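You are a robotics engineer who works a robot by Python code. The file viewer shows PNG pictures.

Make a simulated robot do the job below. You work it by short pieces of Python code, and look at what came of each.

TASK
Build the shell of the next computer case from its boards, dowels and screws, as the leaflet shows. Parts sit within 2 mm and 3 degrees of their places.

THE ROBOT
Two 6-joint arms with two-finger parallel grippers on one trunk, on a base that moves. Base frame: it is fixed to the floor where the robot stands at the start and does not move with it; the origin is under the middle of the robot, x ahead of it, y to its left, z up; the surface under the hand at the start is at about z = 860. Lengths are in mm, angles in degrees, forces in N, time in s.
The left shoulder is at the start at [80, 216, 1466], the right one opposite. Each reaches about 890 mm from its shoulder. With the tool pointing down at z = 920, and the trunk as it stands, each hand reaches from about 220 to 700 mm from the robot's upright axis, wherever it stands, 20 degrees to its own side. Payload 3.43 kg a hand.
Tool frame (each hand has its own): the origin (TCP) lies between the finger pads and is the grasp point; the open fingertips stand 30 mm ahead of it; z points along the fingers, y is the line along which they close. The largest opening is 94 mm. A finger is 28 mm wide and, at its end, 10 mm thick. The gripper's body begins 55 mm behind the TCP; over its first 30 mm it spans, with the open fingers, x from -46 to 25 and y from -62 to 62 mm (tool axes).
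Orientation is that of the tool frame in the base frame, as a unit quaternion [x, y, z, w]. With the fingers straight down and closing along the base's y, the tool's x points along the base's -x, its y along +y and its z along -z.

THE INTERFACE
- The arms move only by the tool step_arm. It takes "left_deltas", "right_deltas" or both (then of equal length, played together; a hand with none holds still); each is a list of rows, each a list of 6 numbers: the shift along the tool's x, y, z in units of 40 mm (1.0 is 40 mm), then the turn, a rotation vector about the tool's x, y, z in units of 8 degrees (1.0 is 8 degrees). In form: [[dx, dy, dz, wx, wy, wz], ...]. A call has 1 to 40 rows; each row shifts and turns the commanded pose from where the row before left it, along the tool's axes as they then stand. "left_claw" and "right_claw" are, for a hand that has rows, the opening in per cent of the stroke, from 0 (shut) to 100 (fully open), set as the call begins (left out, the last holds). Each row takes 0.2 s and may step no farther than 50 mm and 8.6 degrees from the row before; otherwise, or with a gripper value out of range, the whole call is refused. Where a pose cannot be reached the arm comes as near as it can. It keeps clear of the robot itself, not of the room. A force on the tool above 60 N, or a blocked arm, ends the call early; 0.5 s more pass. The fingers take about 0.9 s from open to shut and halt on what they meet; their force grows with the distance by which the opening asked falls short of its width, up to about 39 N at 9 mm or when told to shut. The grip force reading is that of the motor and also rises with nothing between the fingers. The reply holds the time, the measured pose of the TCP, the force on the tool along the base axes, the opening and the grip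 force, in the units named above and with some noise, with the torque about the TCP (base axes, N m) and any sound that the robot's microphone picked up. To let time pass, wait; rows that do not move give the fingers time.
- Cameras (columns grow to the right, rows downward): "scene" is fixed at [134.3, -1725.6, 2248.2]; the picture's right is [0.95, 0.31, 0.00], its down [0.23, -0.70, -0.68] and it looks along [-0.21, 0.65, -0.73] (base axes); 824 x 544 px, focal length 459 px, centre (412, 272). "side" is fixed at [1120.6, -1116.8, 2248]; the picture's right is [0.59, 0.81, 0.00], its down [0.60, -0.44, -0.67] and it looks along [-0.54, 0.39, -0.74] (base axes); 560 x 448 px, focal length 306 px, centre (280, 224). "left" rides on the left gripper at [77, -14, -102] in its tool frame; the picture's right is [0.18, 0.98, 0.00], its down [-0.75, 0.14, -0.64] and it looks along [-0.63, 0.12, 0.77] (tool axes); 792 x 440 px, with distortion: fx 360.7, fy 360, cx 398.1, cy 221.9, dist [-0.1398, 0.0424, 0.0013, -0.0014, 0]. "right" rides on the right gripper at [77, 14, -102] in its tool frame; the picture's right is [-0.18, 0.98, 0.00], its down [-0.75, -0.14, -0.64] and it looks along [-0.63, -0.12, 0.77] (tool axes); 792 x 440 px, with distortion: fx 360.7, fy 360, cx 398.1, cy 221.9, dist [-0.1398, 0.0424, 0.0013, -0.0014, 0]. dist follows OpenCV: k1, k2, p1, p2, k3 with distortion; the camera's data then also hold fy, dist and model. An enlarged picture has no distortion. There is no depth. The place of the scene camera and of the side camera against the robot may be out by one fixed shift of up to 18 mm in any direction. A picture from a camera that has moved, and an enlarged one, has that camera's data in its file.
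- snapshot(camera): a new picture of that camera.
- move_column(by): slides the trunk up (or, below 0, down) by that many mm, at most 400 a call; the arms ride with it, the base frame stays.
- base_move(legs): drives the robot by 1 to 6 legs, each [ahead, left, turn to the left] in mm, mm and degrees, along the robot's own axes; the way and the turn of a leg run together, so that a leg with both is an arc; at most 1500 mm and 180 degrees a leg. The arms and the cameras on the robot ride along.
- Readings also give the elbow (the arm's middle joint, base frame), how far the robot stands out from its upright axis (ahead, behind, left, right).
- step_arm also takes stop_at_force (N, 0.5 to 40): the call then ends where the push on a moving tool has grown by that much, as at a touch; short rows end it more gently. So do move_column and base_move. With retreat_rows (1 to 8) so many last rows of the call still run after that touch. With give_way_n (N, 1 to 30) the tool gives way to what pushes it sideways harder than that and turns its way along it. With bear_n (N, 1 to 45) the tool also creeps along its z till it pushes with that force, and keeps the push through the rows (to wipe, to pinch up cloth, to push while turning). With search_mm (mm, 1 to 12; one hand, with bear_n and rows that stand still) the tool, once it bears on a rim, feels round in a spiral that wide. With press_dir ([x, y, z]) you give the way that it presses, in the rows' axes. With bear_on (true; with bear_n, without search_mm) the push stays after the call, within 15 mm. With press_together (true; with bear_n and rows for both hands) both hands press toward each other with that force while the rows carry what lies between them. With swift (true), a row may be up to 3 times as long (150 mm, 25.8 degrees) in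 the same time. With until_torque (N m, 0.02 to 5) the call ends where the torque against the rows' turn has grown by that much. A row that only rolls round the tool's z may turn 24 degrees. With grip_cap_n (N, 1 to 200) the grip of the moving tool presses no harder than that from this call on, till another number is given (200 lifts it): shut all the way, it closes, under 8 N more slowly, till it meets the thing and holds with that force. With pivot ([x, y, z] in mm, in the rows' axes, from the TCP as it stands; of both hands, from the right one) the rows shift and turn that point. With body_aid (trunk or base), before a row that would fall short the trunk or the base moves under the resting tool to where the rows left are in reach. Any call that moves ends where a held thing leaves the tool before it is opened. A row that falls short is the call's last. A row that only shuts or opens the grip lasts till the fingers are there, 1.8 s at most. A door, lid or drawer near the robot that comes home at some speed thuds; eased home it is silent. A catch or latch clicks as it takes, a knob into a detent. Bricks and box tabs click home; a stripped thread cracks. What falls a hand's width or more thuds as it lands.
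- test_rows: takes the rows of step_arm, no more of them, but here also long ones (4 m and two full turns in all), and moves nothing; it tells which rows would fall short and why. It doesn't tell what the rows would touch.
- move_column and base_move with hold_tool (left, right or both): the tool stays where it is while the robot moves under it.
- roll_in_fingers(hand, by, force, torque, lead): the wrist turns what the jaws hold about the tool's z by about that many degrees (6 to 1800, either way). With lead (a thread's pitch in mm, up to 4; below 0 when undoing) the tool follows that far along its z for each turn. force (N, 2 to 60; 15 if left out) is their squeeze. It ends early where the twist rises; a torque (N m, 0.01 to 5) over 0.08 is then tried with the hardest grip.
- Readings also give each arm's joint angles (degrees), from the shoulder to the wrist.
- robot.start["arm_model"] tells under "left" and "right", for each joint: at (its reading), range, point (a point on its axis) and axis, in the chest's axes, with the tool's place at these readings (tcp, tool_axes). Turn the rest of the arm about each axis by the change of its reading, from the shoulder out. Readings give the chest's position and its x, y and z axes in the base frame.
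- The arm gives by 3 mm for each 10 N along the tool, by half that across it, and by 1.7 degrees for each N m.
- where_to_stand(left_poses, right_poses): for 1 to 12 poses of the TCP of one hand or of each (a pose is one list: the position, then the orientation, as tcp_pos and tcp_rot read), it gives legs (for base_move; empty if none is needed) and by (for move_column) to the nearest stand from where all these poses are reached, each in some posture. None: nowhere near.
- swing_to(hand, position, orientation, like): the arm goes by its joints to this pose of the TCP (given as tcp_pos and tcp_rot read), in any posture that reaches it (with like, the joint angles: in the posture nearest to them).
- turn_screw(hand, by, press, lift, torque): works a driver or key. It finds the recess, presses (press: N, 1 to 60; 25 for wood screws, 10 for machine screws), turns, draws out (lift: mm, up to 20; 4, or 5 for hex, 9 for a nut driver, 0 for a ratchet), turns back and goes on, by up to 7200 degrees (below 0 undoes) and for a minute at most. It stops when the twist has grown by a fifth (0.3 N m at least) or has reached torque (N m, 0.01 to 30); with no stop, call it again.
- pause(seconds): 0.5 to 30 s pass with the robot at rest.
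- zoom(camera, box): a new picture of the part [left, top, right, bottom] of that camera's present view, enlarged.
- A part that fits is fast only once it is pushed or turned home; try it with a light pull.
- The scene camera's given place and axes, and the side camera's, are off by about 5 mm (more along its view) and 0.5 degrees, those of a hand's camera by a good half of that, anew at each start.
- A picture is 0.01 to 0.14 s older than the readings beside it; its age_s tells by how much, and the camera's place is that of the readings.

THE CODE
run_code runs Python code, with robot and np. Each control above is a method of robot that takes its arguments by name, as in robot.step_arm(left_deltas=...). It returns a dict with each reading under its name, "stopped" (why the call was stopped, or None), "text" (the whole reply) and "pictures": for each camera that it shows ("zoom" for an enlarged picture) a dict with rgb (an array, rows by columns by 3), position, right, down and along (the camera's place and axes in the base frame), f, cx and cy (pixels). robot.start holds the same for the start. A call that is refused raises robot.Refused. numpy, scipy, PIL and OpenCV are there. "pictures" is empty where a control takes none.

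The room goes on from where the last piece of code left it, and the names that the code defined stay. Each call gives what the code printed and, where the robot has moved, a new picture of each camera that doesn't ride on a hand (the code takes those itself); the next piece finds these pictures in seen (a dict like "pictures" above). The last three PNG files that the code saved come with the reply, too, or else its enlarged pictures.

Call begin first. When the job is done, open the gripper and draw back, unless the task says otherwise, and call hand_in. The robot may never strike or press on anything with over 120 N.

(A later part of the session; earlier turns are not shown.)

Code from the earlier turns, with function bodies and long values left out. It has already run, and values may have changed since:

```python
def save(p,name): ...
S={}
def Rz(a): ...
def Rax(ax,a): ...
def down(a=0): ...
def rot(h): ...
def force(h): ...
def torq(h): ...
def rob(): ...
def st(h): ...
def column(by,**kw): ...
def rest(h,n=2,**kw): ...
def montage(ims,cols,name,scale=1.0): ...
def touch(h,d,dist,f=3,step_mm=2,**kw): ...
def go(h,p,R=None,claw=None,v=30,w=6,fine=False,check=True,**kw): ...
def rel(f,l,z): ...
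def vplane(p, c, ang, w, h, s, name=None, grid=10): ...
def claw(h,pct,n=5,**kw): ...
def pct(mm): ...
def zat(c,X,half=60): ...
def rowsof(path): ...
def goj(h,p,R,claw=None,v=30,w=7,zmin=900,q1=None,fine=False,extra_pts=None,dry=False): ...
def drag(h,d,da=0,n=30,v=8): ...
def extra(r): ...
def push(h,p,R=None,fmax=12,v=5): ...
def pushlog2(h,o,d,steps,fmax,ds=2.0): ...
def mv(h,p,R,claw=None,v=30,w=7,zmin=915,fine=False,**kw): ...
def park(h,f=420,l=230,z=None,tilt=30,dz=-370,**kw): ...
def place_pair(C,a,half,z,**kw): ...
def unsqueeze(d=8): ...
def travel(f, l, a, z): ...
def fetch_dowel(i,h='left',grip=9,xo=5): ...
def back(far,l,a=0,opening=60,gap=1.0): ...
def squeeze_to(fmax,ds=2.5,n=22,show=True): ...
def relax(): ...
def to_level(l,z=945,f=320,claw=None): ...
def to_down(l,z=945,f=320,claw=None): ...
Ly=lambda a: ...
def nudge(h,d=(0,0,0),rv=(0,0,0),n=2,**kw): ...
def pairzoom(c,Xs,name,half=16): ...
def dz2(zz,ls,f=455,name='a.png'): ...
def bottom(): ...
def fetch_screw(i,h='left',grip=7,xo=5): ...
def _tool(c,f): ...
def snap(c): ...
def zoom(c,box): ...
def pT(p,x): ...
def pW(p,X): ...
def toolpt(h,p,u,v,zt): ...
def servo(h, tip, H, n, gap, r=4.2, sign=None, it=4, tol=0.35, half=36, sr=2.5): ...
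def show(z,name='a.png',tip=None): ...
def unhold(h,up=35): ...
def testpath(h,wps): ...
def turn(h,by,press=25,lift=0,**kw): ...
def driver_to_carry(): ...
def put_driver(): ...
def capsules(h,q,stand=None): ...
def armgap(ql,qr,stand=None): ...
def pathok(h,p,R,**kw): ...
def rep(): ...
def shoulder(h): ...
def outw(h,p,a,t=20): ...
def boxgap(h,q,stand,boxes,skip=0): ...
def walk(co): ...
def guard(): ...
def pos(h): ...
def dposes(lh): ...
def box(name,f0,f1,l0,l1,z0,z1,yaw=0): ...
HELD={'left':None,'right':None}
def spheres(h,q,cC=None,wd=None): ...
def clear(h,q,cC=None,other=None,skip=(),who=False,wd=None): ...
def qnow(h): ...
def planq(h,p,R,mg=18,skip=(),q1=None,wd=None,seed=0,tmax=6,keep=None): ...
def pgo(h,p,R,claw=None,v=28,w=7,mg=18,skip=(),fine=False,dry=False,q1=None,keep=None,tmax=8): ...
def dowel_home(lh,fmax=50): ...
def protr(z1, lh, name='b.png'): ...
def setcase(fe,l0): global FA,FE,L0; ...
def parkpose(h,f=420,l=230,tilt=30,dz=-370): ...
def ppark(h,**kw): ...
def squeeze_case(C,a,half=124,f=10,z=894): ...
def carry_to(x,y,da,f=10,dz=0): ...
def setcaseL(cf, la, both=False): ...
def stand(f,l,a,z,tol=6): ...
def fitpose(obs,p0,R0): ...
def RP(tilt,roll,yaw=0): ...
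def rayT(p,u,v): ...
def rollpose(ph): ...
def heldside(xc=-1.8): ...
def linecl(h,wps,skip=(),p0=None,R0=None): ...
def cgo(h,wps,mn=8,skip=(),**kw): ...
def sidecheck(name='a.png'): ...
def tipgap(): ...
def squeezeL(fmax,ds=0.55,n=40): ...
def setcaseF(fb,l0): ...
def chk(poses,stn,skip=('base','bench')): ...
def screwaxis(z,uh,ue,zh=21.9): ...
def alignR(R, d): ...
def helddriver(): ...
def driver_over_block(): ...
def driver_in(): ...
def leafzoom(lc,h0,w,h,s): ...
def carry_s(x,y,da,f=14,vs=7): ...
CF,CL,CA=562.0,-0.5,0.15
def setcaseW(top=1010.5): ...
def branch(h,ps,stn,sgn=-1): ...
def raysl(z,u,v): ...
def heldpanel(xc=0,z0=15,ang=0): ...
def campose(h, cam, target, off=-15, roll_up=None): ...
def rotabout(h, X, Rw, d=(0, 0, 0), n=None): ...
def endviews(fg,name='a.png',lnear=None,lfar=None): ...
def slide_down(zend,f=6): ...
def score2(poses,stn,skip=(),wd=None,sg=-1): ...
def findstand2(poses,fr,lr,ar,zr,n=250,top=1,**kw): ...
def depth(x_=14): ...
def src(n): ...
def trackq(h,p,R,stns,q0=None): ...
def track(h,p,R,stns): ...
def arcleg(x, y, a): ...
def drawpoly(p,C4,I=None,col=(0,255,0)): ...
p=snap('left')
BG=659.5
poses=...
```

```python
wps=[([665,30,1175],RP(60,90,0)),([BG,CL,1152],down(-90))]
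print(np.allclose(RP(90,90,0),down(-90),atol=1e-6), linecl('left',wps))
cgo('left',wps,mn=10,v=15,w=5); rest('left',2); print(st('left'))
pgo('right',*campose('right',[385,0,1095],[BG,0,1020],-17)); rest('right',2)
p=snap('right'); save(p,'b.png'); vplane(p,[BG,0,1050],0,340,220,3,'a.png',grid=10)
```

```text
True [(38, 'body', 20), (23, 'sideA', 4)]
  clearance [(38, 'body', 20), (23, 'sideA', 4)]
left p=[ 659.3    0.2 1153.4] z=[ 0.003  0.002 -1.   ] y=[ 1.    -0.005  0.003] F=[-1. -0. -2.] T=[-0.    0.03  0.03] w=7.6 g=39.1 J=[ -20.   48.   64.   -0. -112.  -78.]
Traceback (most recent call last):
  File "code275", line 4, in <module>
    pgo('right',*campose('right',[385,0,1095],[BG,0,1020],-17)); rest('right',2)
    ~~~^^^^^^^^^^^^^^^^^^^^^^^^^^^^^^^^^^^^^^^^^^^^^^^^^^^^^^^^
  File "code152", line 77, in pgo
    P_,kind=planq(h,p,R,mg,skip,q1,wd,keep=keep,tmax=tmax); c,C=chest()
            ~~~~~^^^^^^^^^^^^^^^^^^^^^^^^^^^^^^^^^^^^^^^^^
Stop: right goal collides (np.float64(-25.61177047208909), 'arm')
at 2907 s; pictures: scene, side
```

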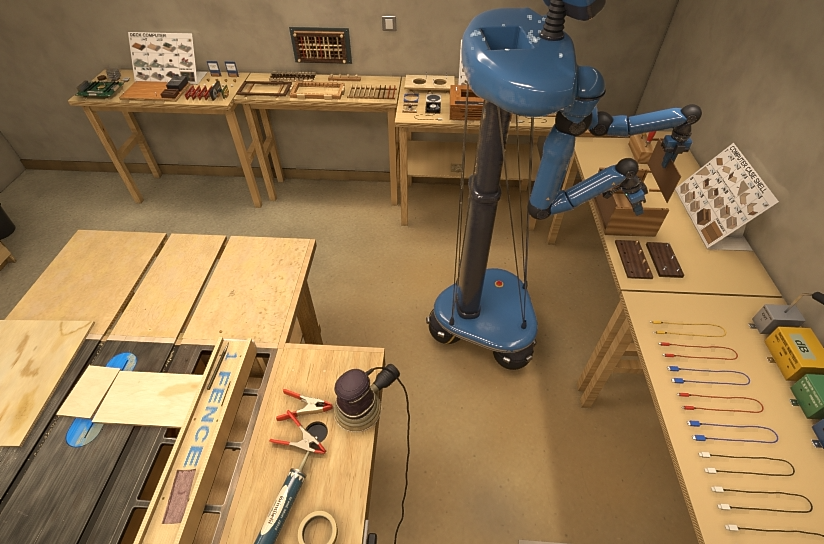

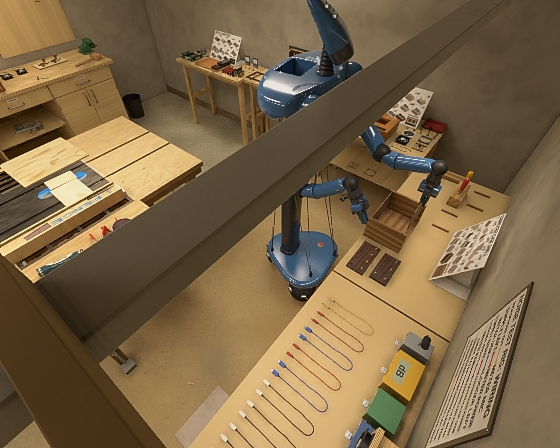

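```python
done=False
for cam in ([385,-40,1075],[385,-70,1080],[390,-100,1080]):
    for off in (-22,-17):
        P,R=campose('right',cam,[BG,0,1020],off)
        try:
            pgo('right',P,R,dry=True); print(cam,off,P.round(),'ok'); done=True; break
        except Exception as ex: print(cam,off,P.round(),ex)
    if done: break
if done:
    pgo('right',P,R); rest('right',2)
    p=snap('right'); save(p,'b.png'); vplane(p,[BG,0,1050],0,340,220,3,'a.png',grid=10)
```

```text
right line 11 rows, tcp box [ 466. -275. 1095.] [ 515.  -36. 1122.]
[385, -40, 1075] -22 [ 515.  -36. 1095.] ok
at 2911 s; pictures: scene, side, b.png, a.png
```

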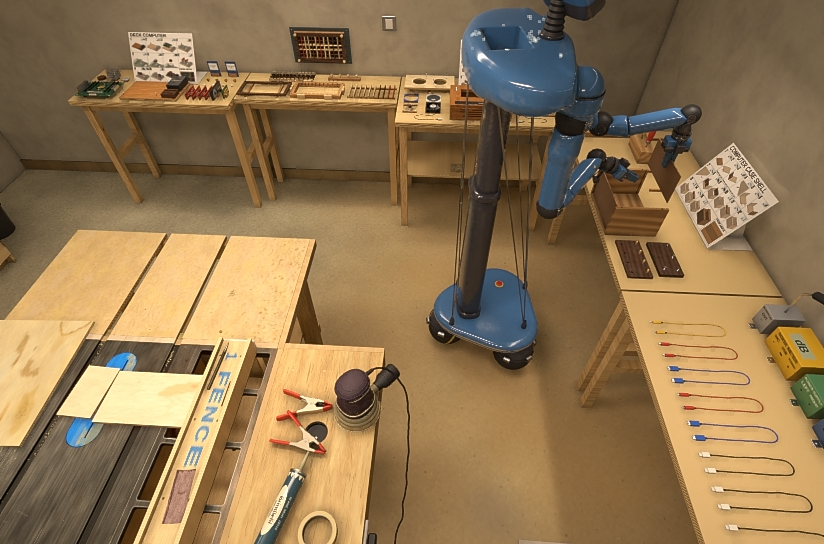

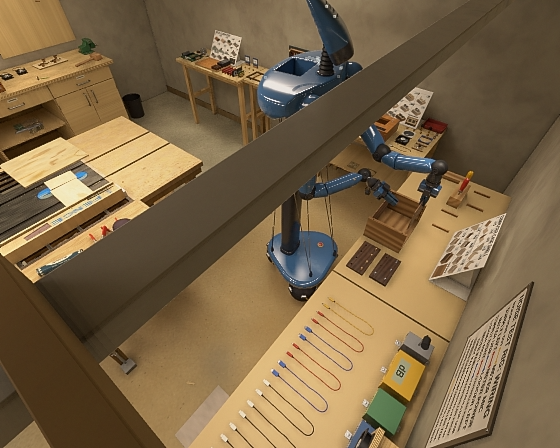

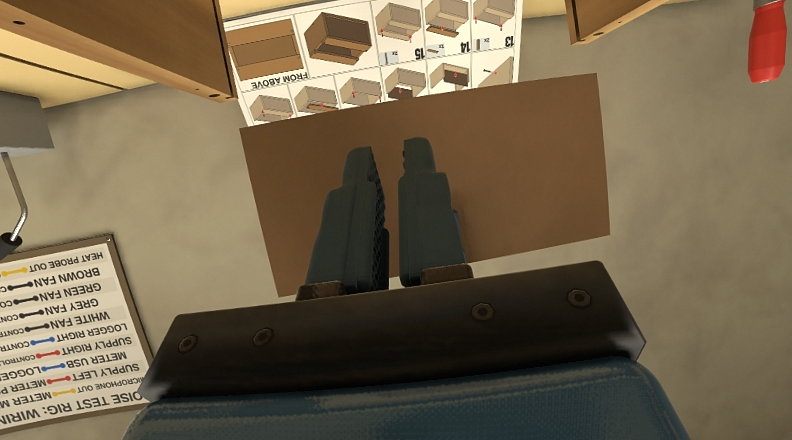

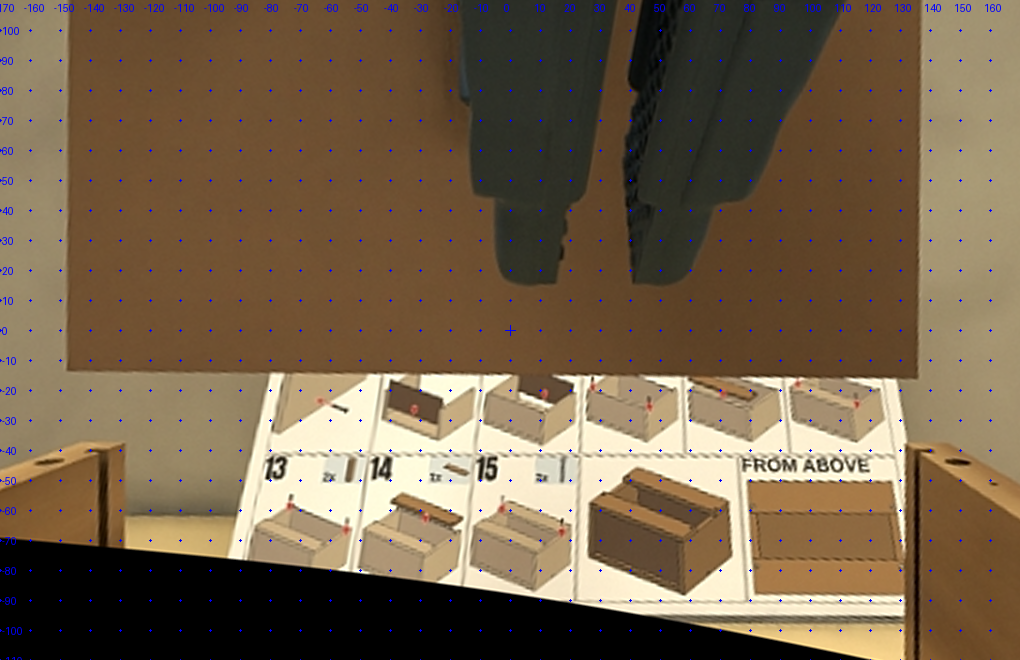

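```python
nudge('left',[0,-5.3,-15],n=3); print(st('left'))
def frontviews(fg,name='a.png'):
    za=zat('right',[fg,CL+138,1015],32); zb=zat('right',[fg,CL-138,1015],32)
    A=vplane(za,[fg,CL+138,1015],0,36,36,14,grid=2); B=vplane(zb,[fg,CL-138,1015],0,36,36,14,grid=2); montage([A,B],2,name)
frontviews(BG-2)
```

```text
left p=[ 659.3   -6.4 1140.1] z=[ 0.003  0.002 -1.   ] y=[ 1.    -0.005  0.003] F=[-0.4  0.1 -0.9] T=[ 0.01 -0.01  0.01] w=7.6 g=39.1 J=[ -20.   47.   62.   -0. -110.  -77.]
at 2912 s; pictures: scene, side, a.png
```

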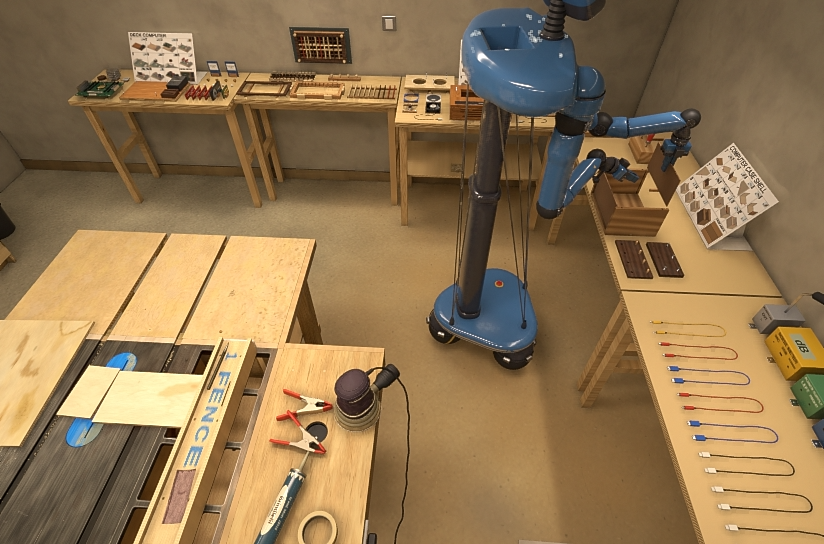

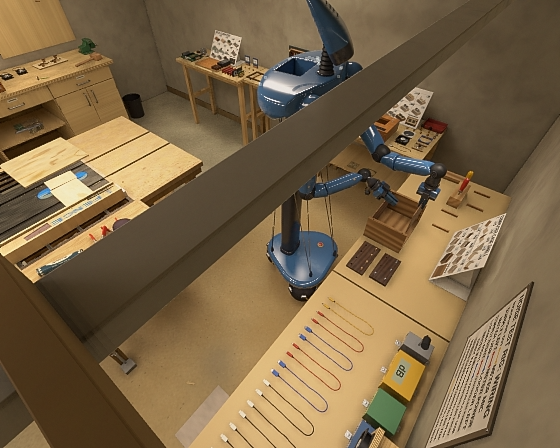

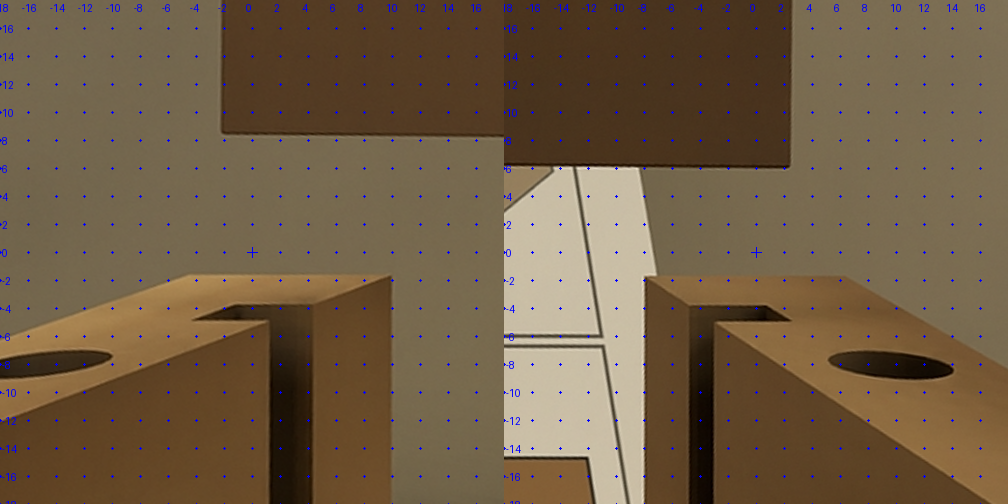

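```python
nudge('left',[0,0.9,-4],n=3); print(st('left'))
pgo('right',*campose('right',[BG-14,-330,1085],[BG,-140,1010],-14),mg=14); rest('right',2)
endviews(BG); save(snap('right'),'b.png')
```

```text
left p=[ 660.9   -6.1 1134.4] z=[ 0.003  0.002 -1.   ] y=[ 1.    -0.005  0.003] F=[-0.4 -0.2 -1.1] T=[ 0.    0.01 -0.01] w=7.6 g=39.2 J=[ -20.   47.   62.   -0. -109.  -77.]
  right via4 22 rows, tcp box [ 514. -212. 1010.] [ 670.  -35. 1096.]
at 2919 s; pictures: scene, side, a.png, b.png
```

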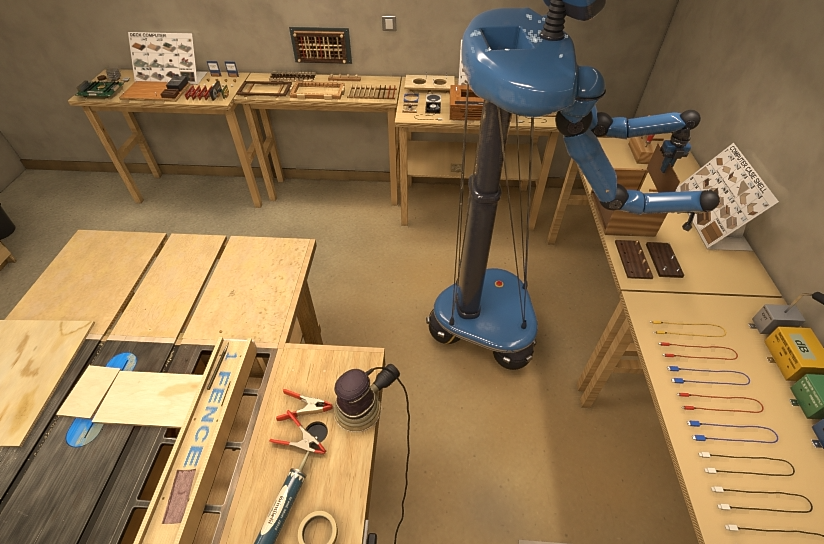

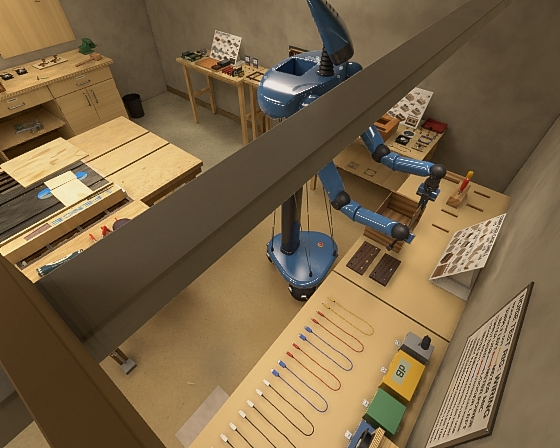

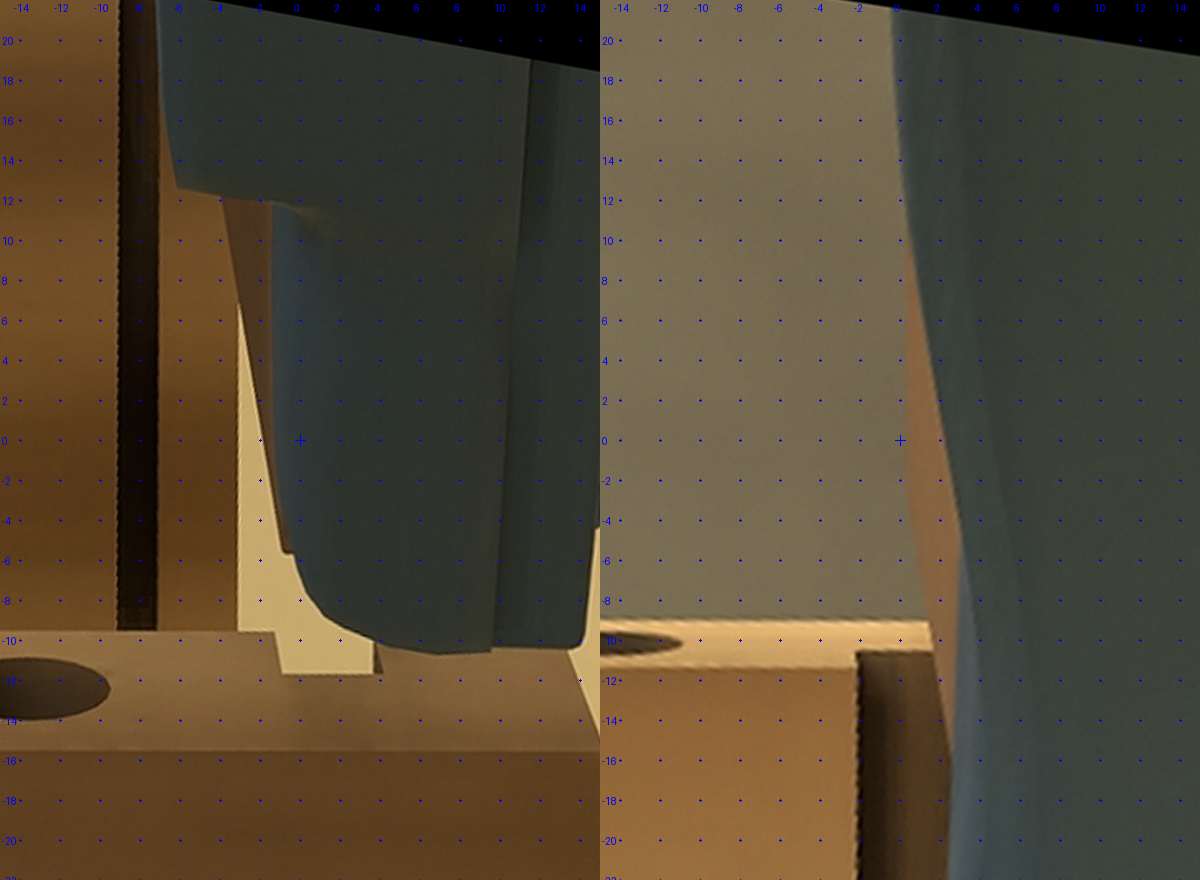

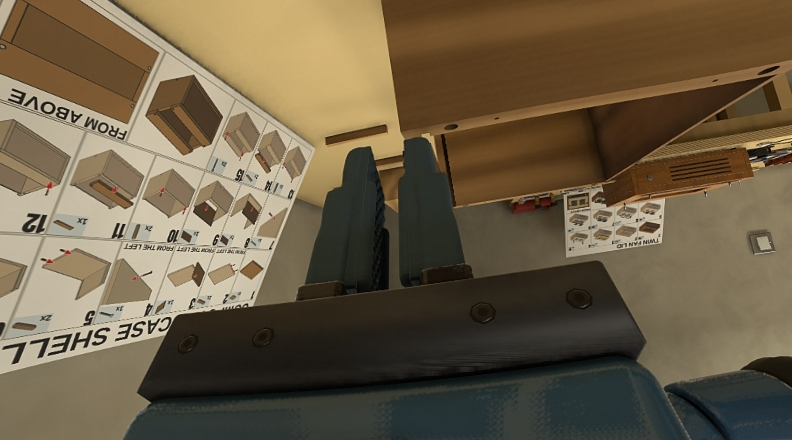

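```python
claw('right',pct(70),4); endviews(BG)
```

```text
at 2921 s; pictures: scene, side, a.png
```

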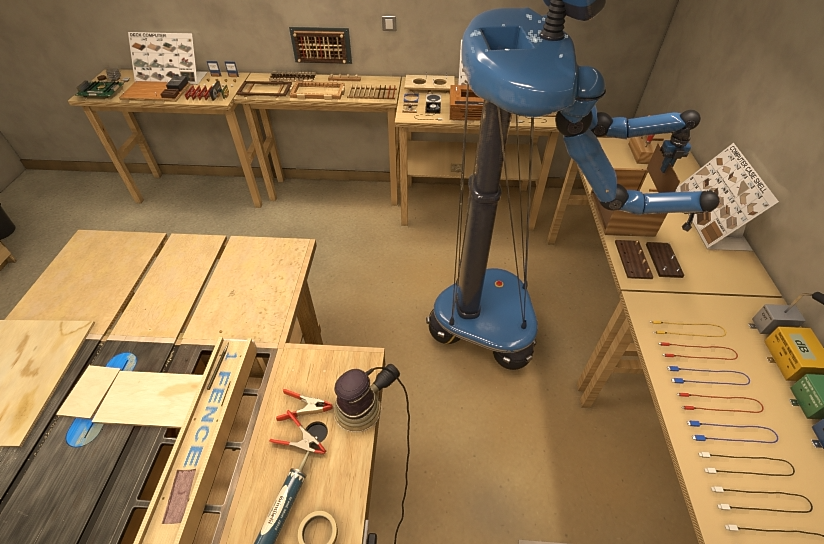

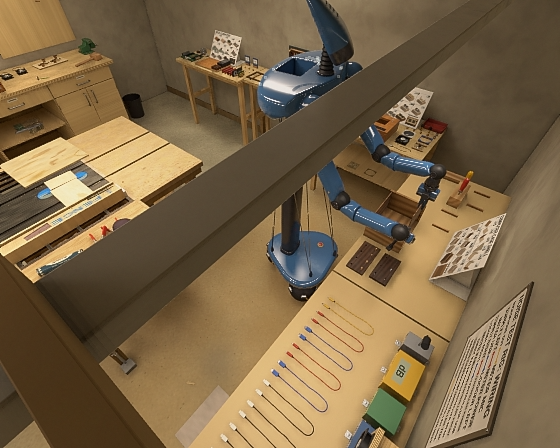

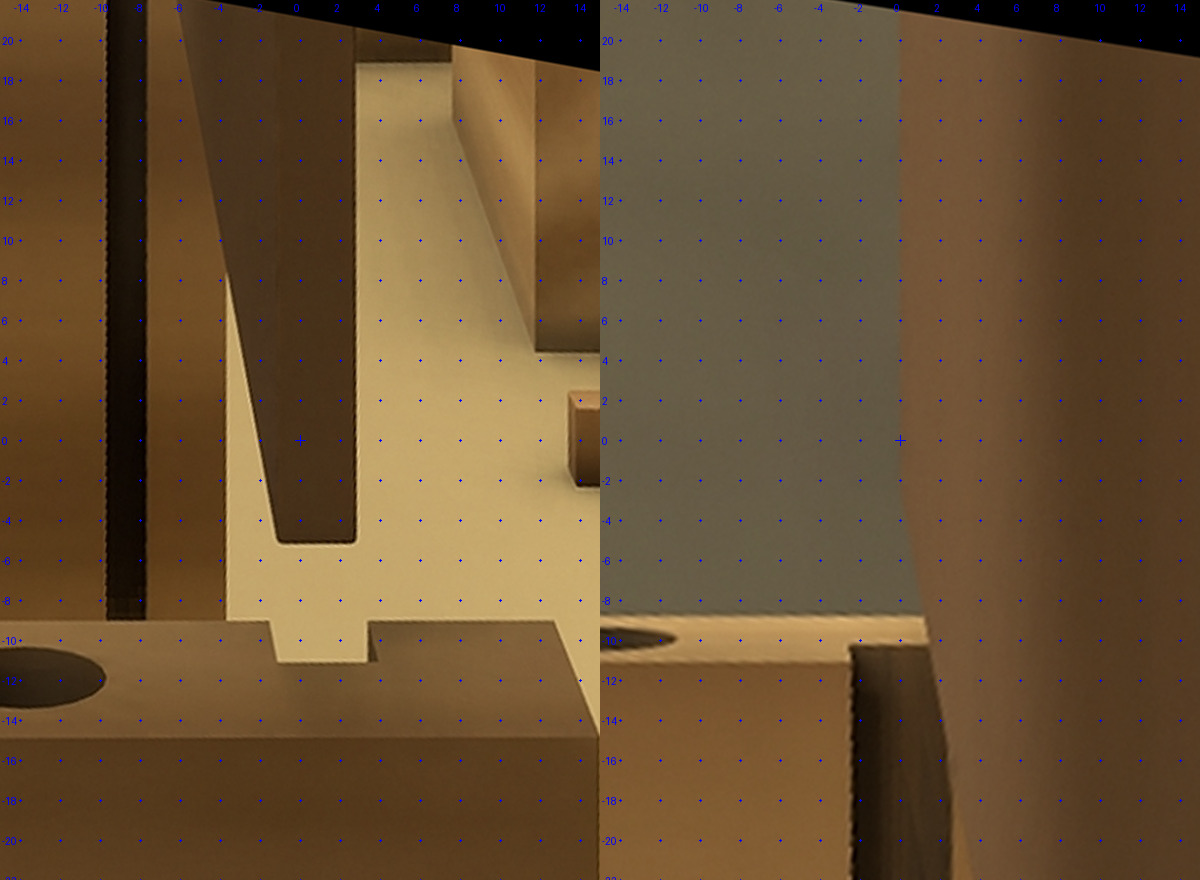

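```python
X=np.array([BG,CL,1018.])
rotabout('left',X,Rax([1,0,0],0.3)@Rz(0.51),[-0.75,0,-2.0]); print(st('left')); endviews(BG)
```

```text
left p=[ 658.2   -6.6 1132.6] z=[ 0.003  0.002 -1.   ] y=[1.    0.007 0.003] F=[ 0.3 -0.2 -1.2] T=[0.01 0.01 0.02] w=7.6 g=39.5 J=[ -20.   47.   62.   -0. -109.  -77.]
at 2921 s; pictures: scene, side, a.png
```

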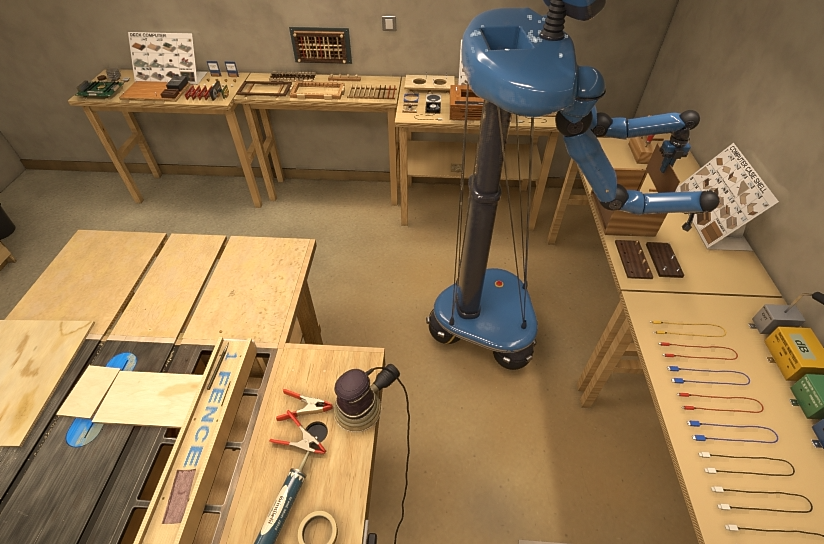

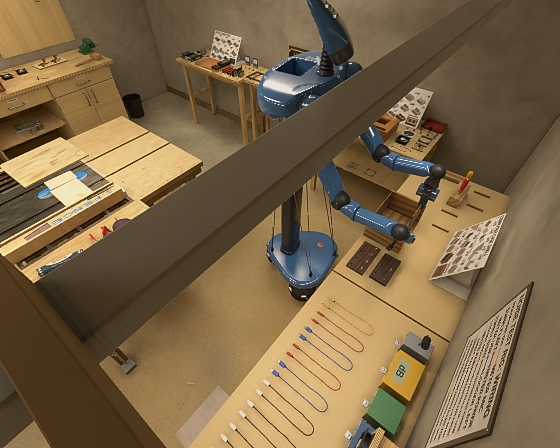

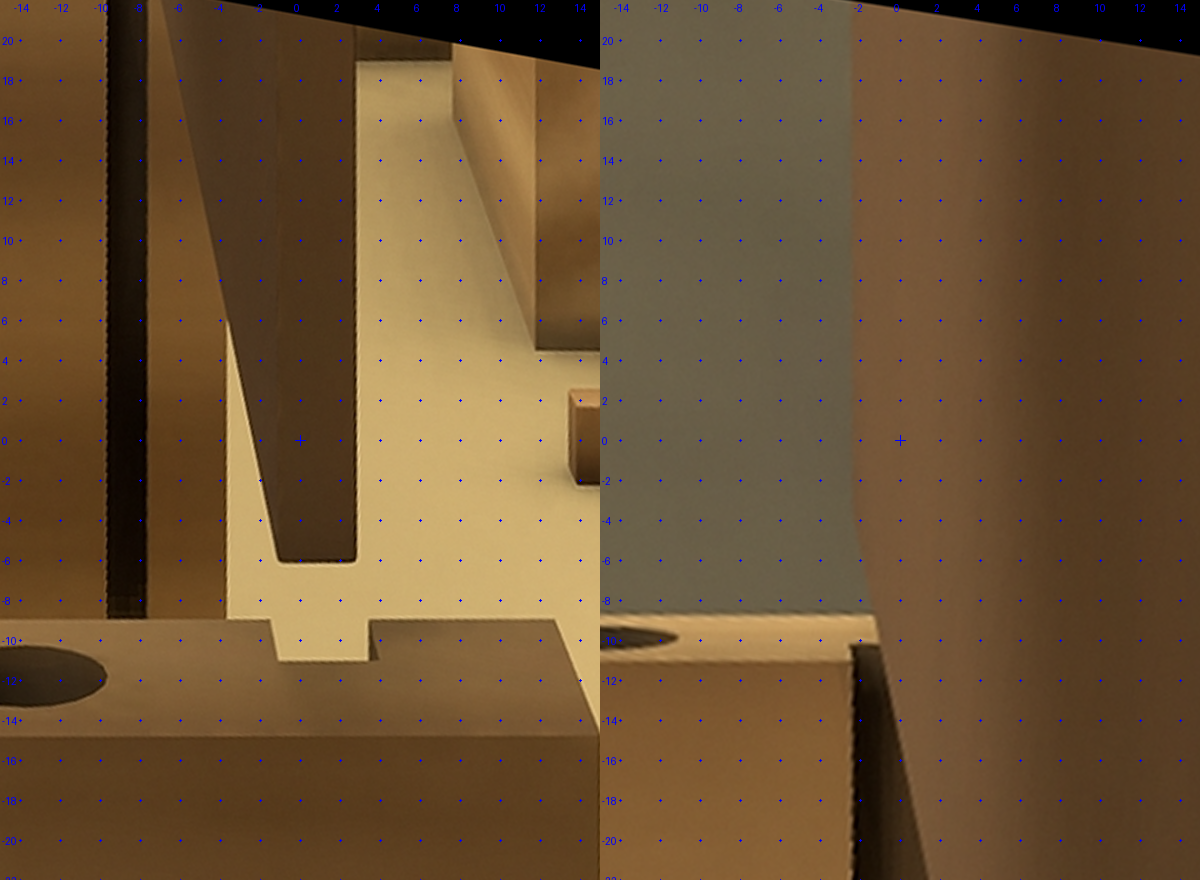

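```python
nudge('left',[0.5,0,-2.5],n=3); print(st('left')); endviews(BG,'a.png')
r=touch('left',[0,0,-1],7,f=2.5,step_mm=0.7); rest('left',3); print(st('left')); endviews(BG,'b.png')
```

```text
left p=[ 658.8   -5.6 1131.1] z=[ 0.003  0.002 -1.   ] y=[1.    0.007 0.003] F=[ 0.  -0.2 -1.8] T=[ 0.01 -0.03 -0.01] w=7.6 g=38.9 J=[ -20.   47.   62.   -0. -108.  -77.]
  >> stopped in row 9 (left hand): touch
left p=[ 659.7   -5.  1127.1] z=[ 0.002  0.007 -1.   ] y=[1.    0.007 0.002] F=[ 0.3  0.6 -1.5] T=[ 0.07  0.04 -0.02] w=7.6 g=38.7 J=[ -20.   47.   61.   -0. -108.  -77.]
at 2925 s; pictures: scene, side, a.png, b.png
```

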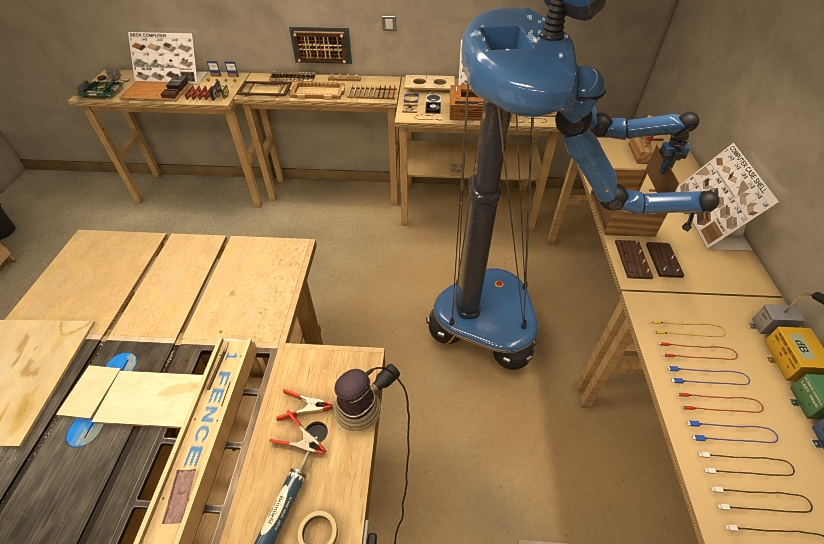

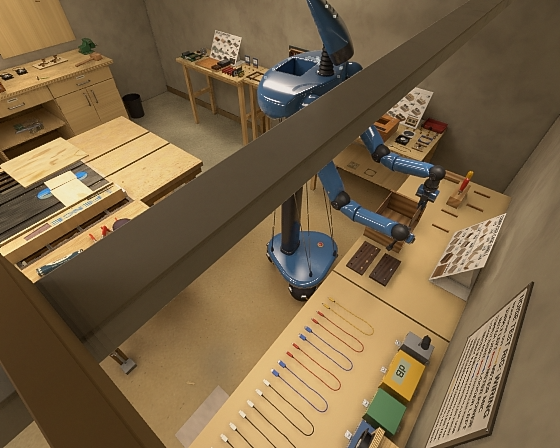

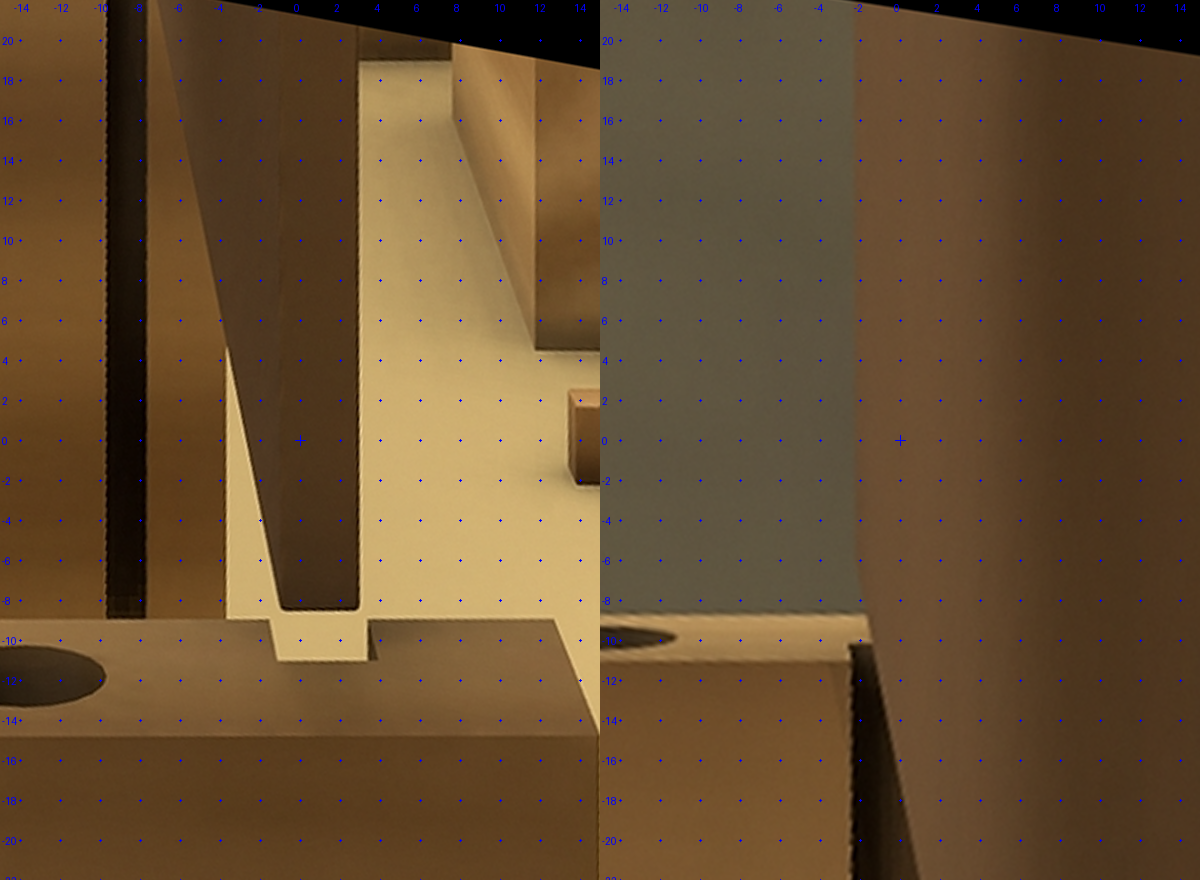

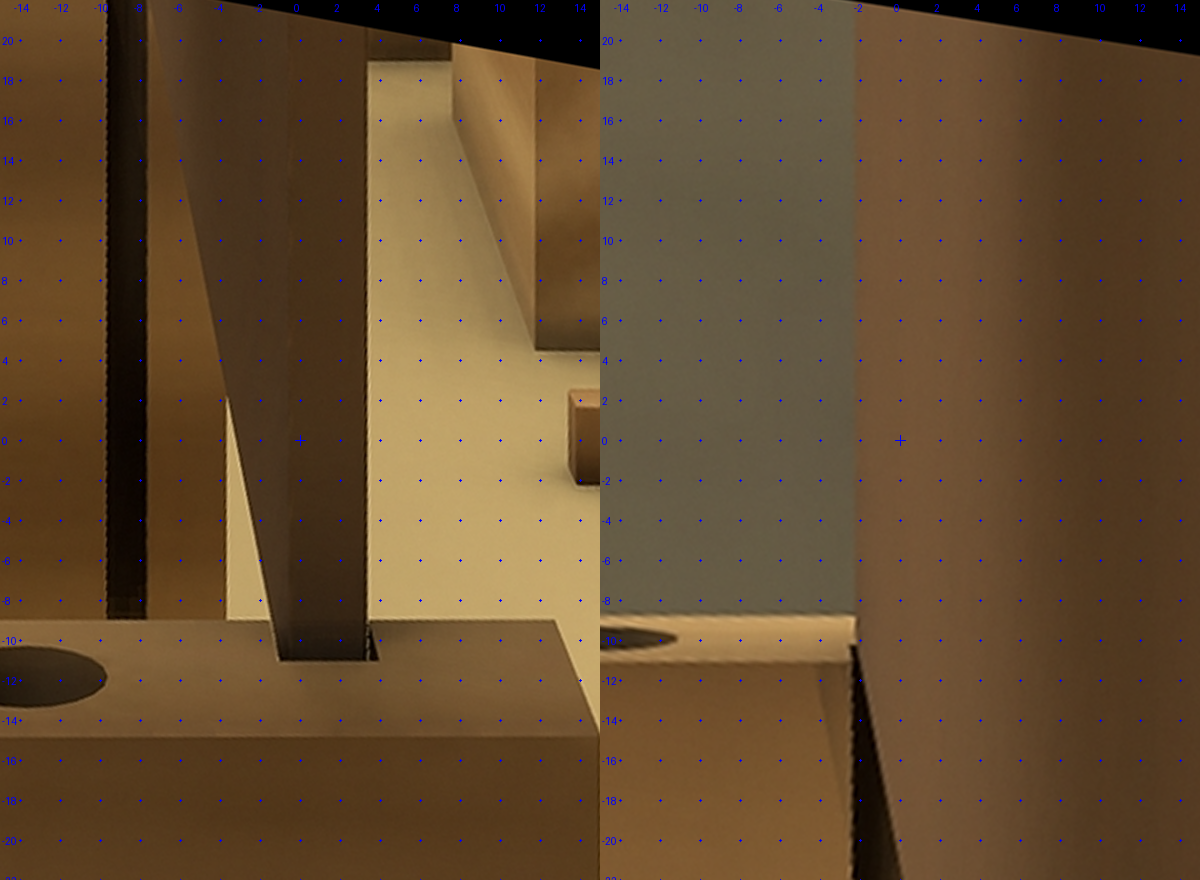

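```python
for i in range(5):
    nudge('left',[0,-0.5,0],n=3); print(pos('left').round(1),force('left').round(1),torq('left').round(2))
    if force('left')[1]>0.9: break
rotabout('left',[BG,CL-140,1008],Rax([1,0,0],-0.6),[0,0,0]); print(st('left'))
r=touch('left',[0,0,-1],6,f=3,step_mm=0.7); rest('left',3); print(st('left')); endviews(BG,'b.png')
```

```text
[ 659.7   -5.  1127.1] [ 0.4  0.6 -1.2] [ 0.09 -0.    0.02]
[ 659.3   -6.5 1125.6] [-0.4 -0.4 -0.5] [ 0.12 -0.   -0.02]
[ 659.3   -6.5 1125.7] [ 0.4  0.3 -1.6] [ 0.17 -0.01 -0.03]
[ 659.    -7.  1125.8] [-0.2 -0.9 -1.1] [ 0.16 -0.05  0.03]
[ 659.6   -6.8 1126. ] [-0.5  0.4 -0.9] [0.05 0.02 0.02]
left p=[ 659.    -5.8 1124.9] z=[ 0.  0. -1.] y=[1.    0.005 0.   ] F=[-0.1  0.3 -0.5] T=[ 0.09 -0.   -0.01] w=7.6 g=39.1 J=[ -20.   47.   61.    0. -108.  -77.]
  >> stopped in row 7 (left hand): touch
left p=[ 658.5   -5.4 1120.3] z=[ 0.003 -0.    -1.   ] y=[1.    0.005 0.003] F=[ 0.8  0.1 -1. ] T=[ 0.03 -0.06  0.  ] w=7.6 g=39.1 J=[ -20.   46.   61.   -0. -107.  -77.]
at 2934 s; pictures: scene, side, b.png
```

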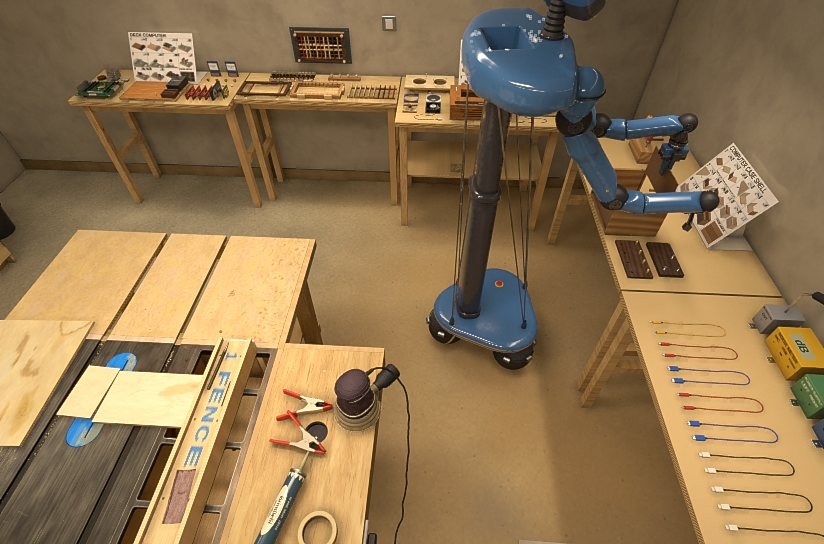

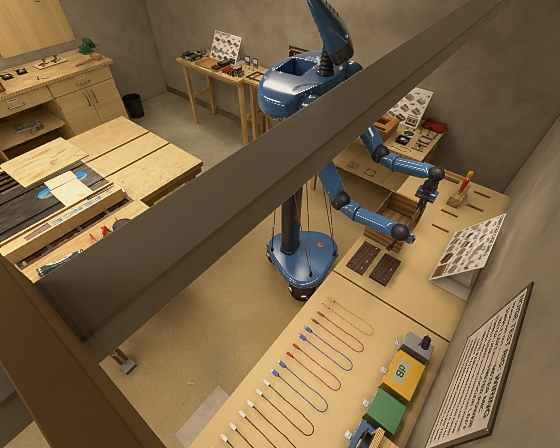

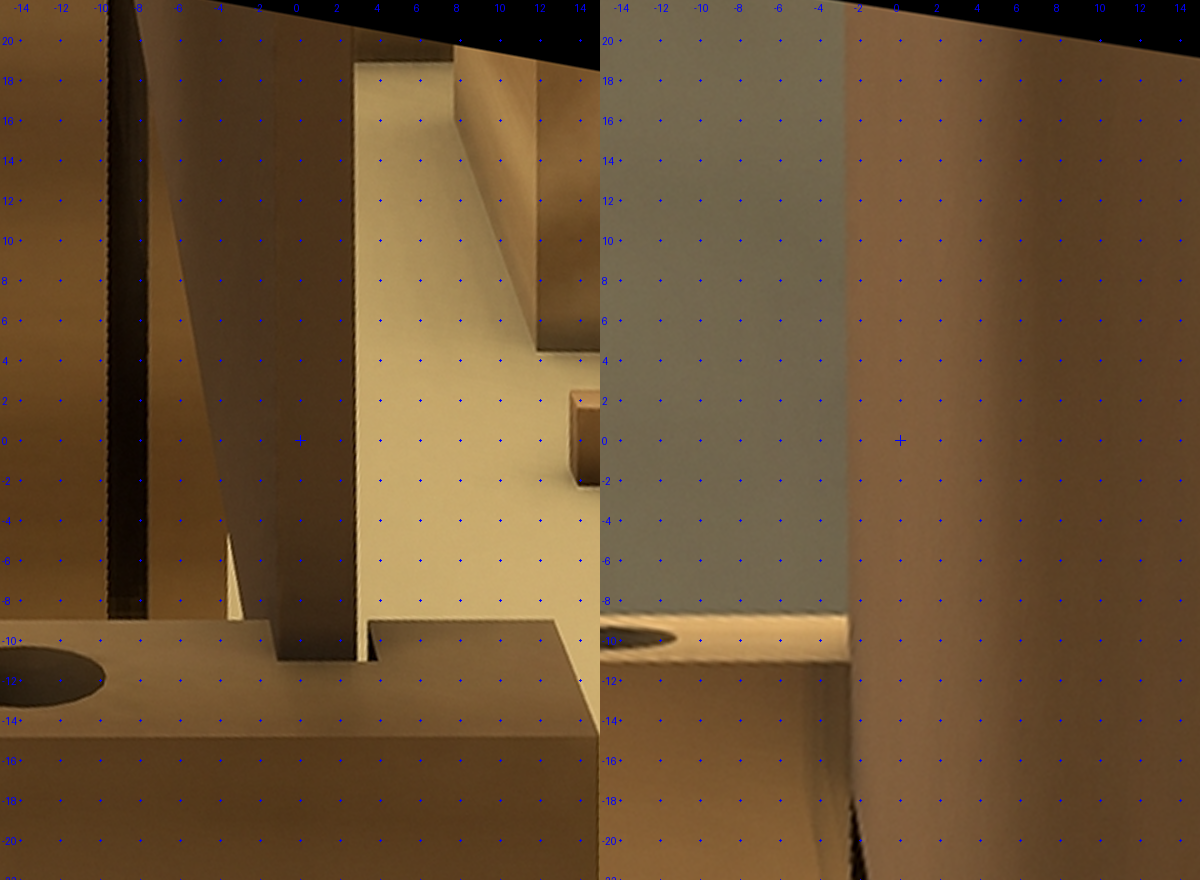

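```python
nudge('left',[0.4,0,0],n=2)
slide_down(991.5); print(st('left')); save(snap('right'),'a.png')
```

```text
[ 658.    -5.3 1092.7] [0.4 2.7 0.3] [0.07 0.02 0.  ]
[ 659.9   -6.2 1061.2] [-0.8  0.7 -0.8] [-0.05  0.    0.  ]
[ 660.8   -6.3 1030.9] [ 1.8  0.5 -0.7] [-0.   -0.05 -0.02]
[ 660.3   -7.4 1001.1] [ 0.1  0.6 -2.9] [ 0.01 -0.02  0.01]
  >> stopped in row 13 (left hand): touch
[661.   -6.1 993. ] [-1.   0.6 -1.5] [ 0.03 -0.04 -0.01]
left p=[661.   -6.1 993. ] z=[-0.001 -0.006 -1.   ] y=[ 1.     0.005 -0.001] F=[-1.   0.6 -1.5] T=[ 0.03 -0.04 -0.01] w=7.6 g=38.6 J=[-20.  48.  35.   0. -83. -77.]
at 2952 s; pictures: scene, side, a.png
```

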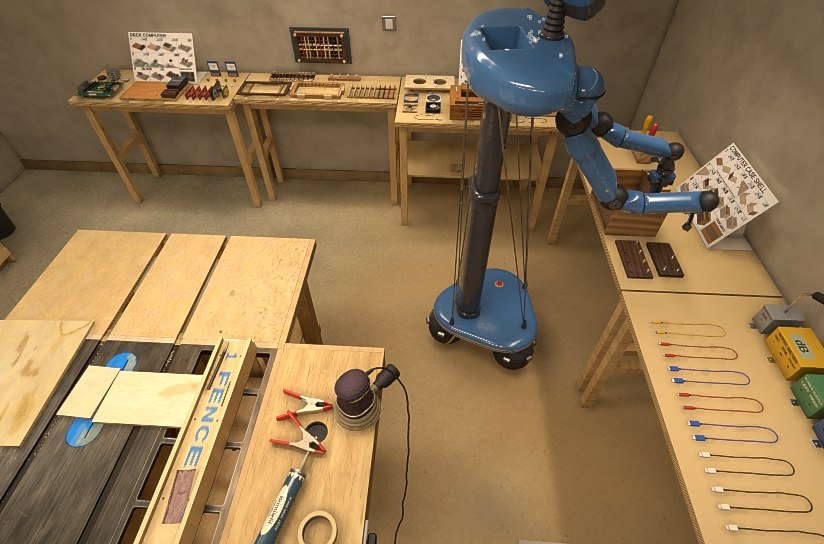

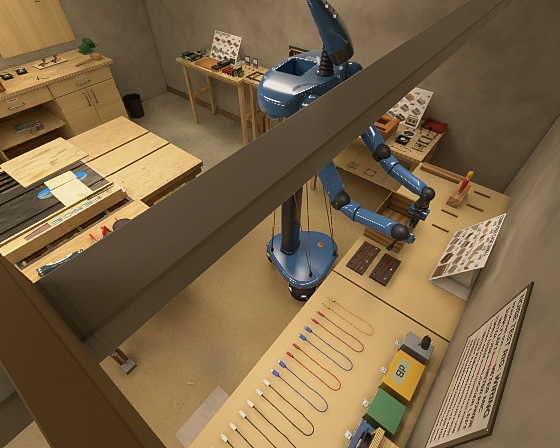

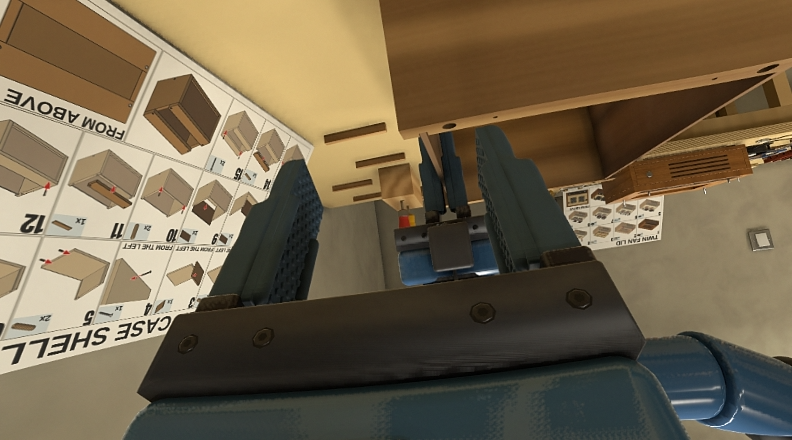

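```python
r=touch('left',[0,0,-1],3,f=4,step_mm=0.5); rest('left',3); print(st('left'))
z=zat('right',[BG,CL-140,1010],30); save(z,'a.png')
claw('left',pct(12),3); claw('left',pct(30),3); print(st('left'))
HELD['left']=None; box('pback',BG-3,BG+3,CL-140,CL+140,875,1010)
z=zat('right',[BG,CL-140,1010],30); save(z,'b.png')
go('left',pos('left')+[0,0,90],v=12); print(st('left'))
```

```text
>> stopped in row 4 (left hand): touch
left p=[661.   -6.1 993. ] z=[-0.001 -0.006 -1.   ] y=[ 1.     0.005 -0.001] F=[-1.4 -0.9 -2.1] T=[-0.01  0.01 -0.01] w=7.6 g=38.8 J=[-20.  48.  35.   0. -83. -77.]
left p=[661.3  -7.  992.9] z=[-0.001 -0.006 -1.   ] y=[ 1.     0.005 -0.001] F=[-0.3 -0.6  0.6] T=[ 0.02  0.   -0.03] w=29.9 g=0.0 J=[-20.  48.  34.   0. -82. -77.]
left p=[ 660.6   -7.4 1082.3] z=[-0.001 -0.006 -1.   ] y=[ 1.     0.005 -0.001] F=[0.4 0.3 0.8] T=[-0.01 -0.02  0.01] w=29.9 g=0.2 J=[ -20.   46.   55.    0. -101.  -77.]
at 2958 s; pictures: scene, side, a.png, b.png
```

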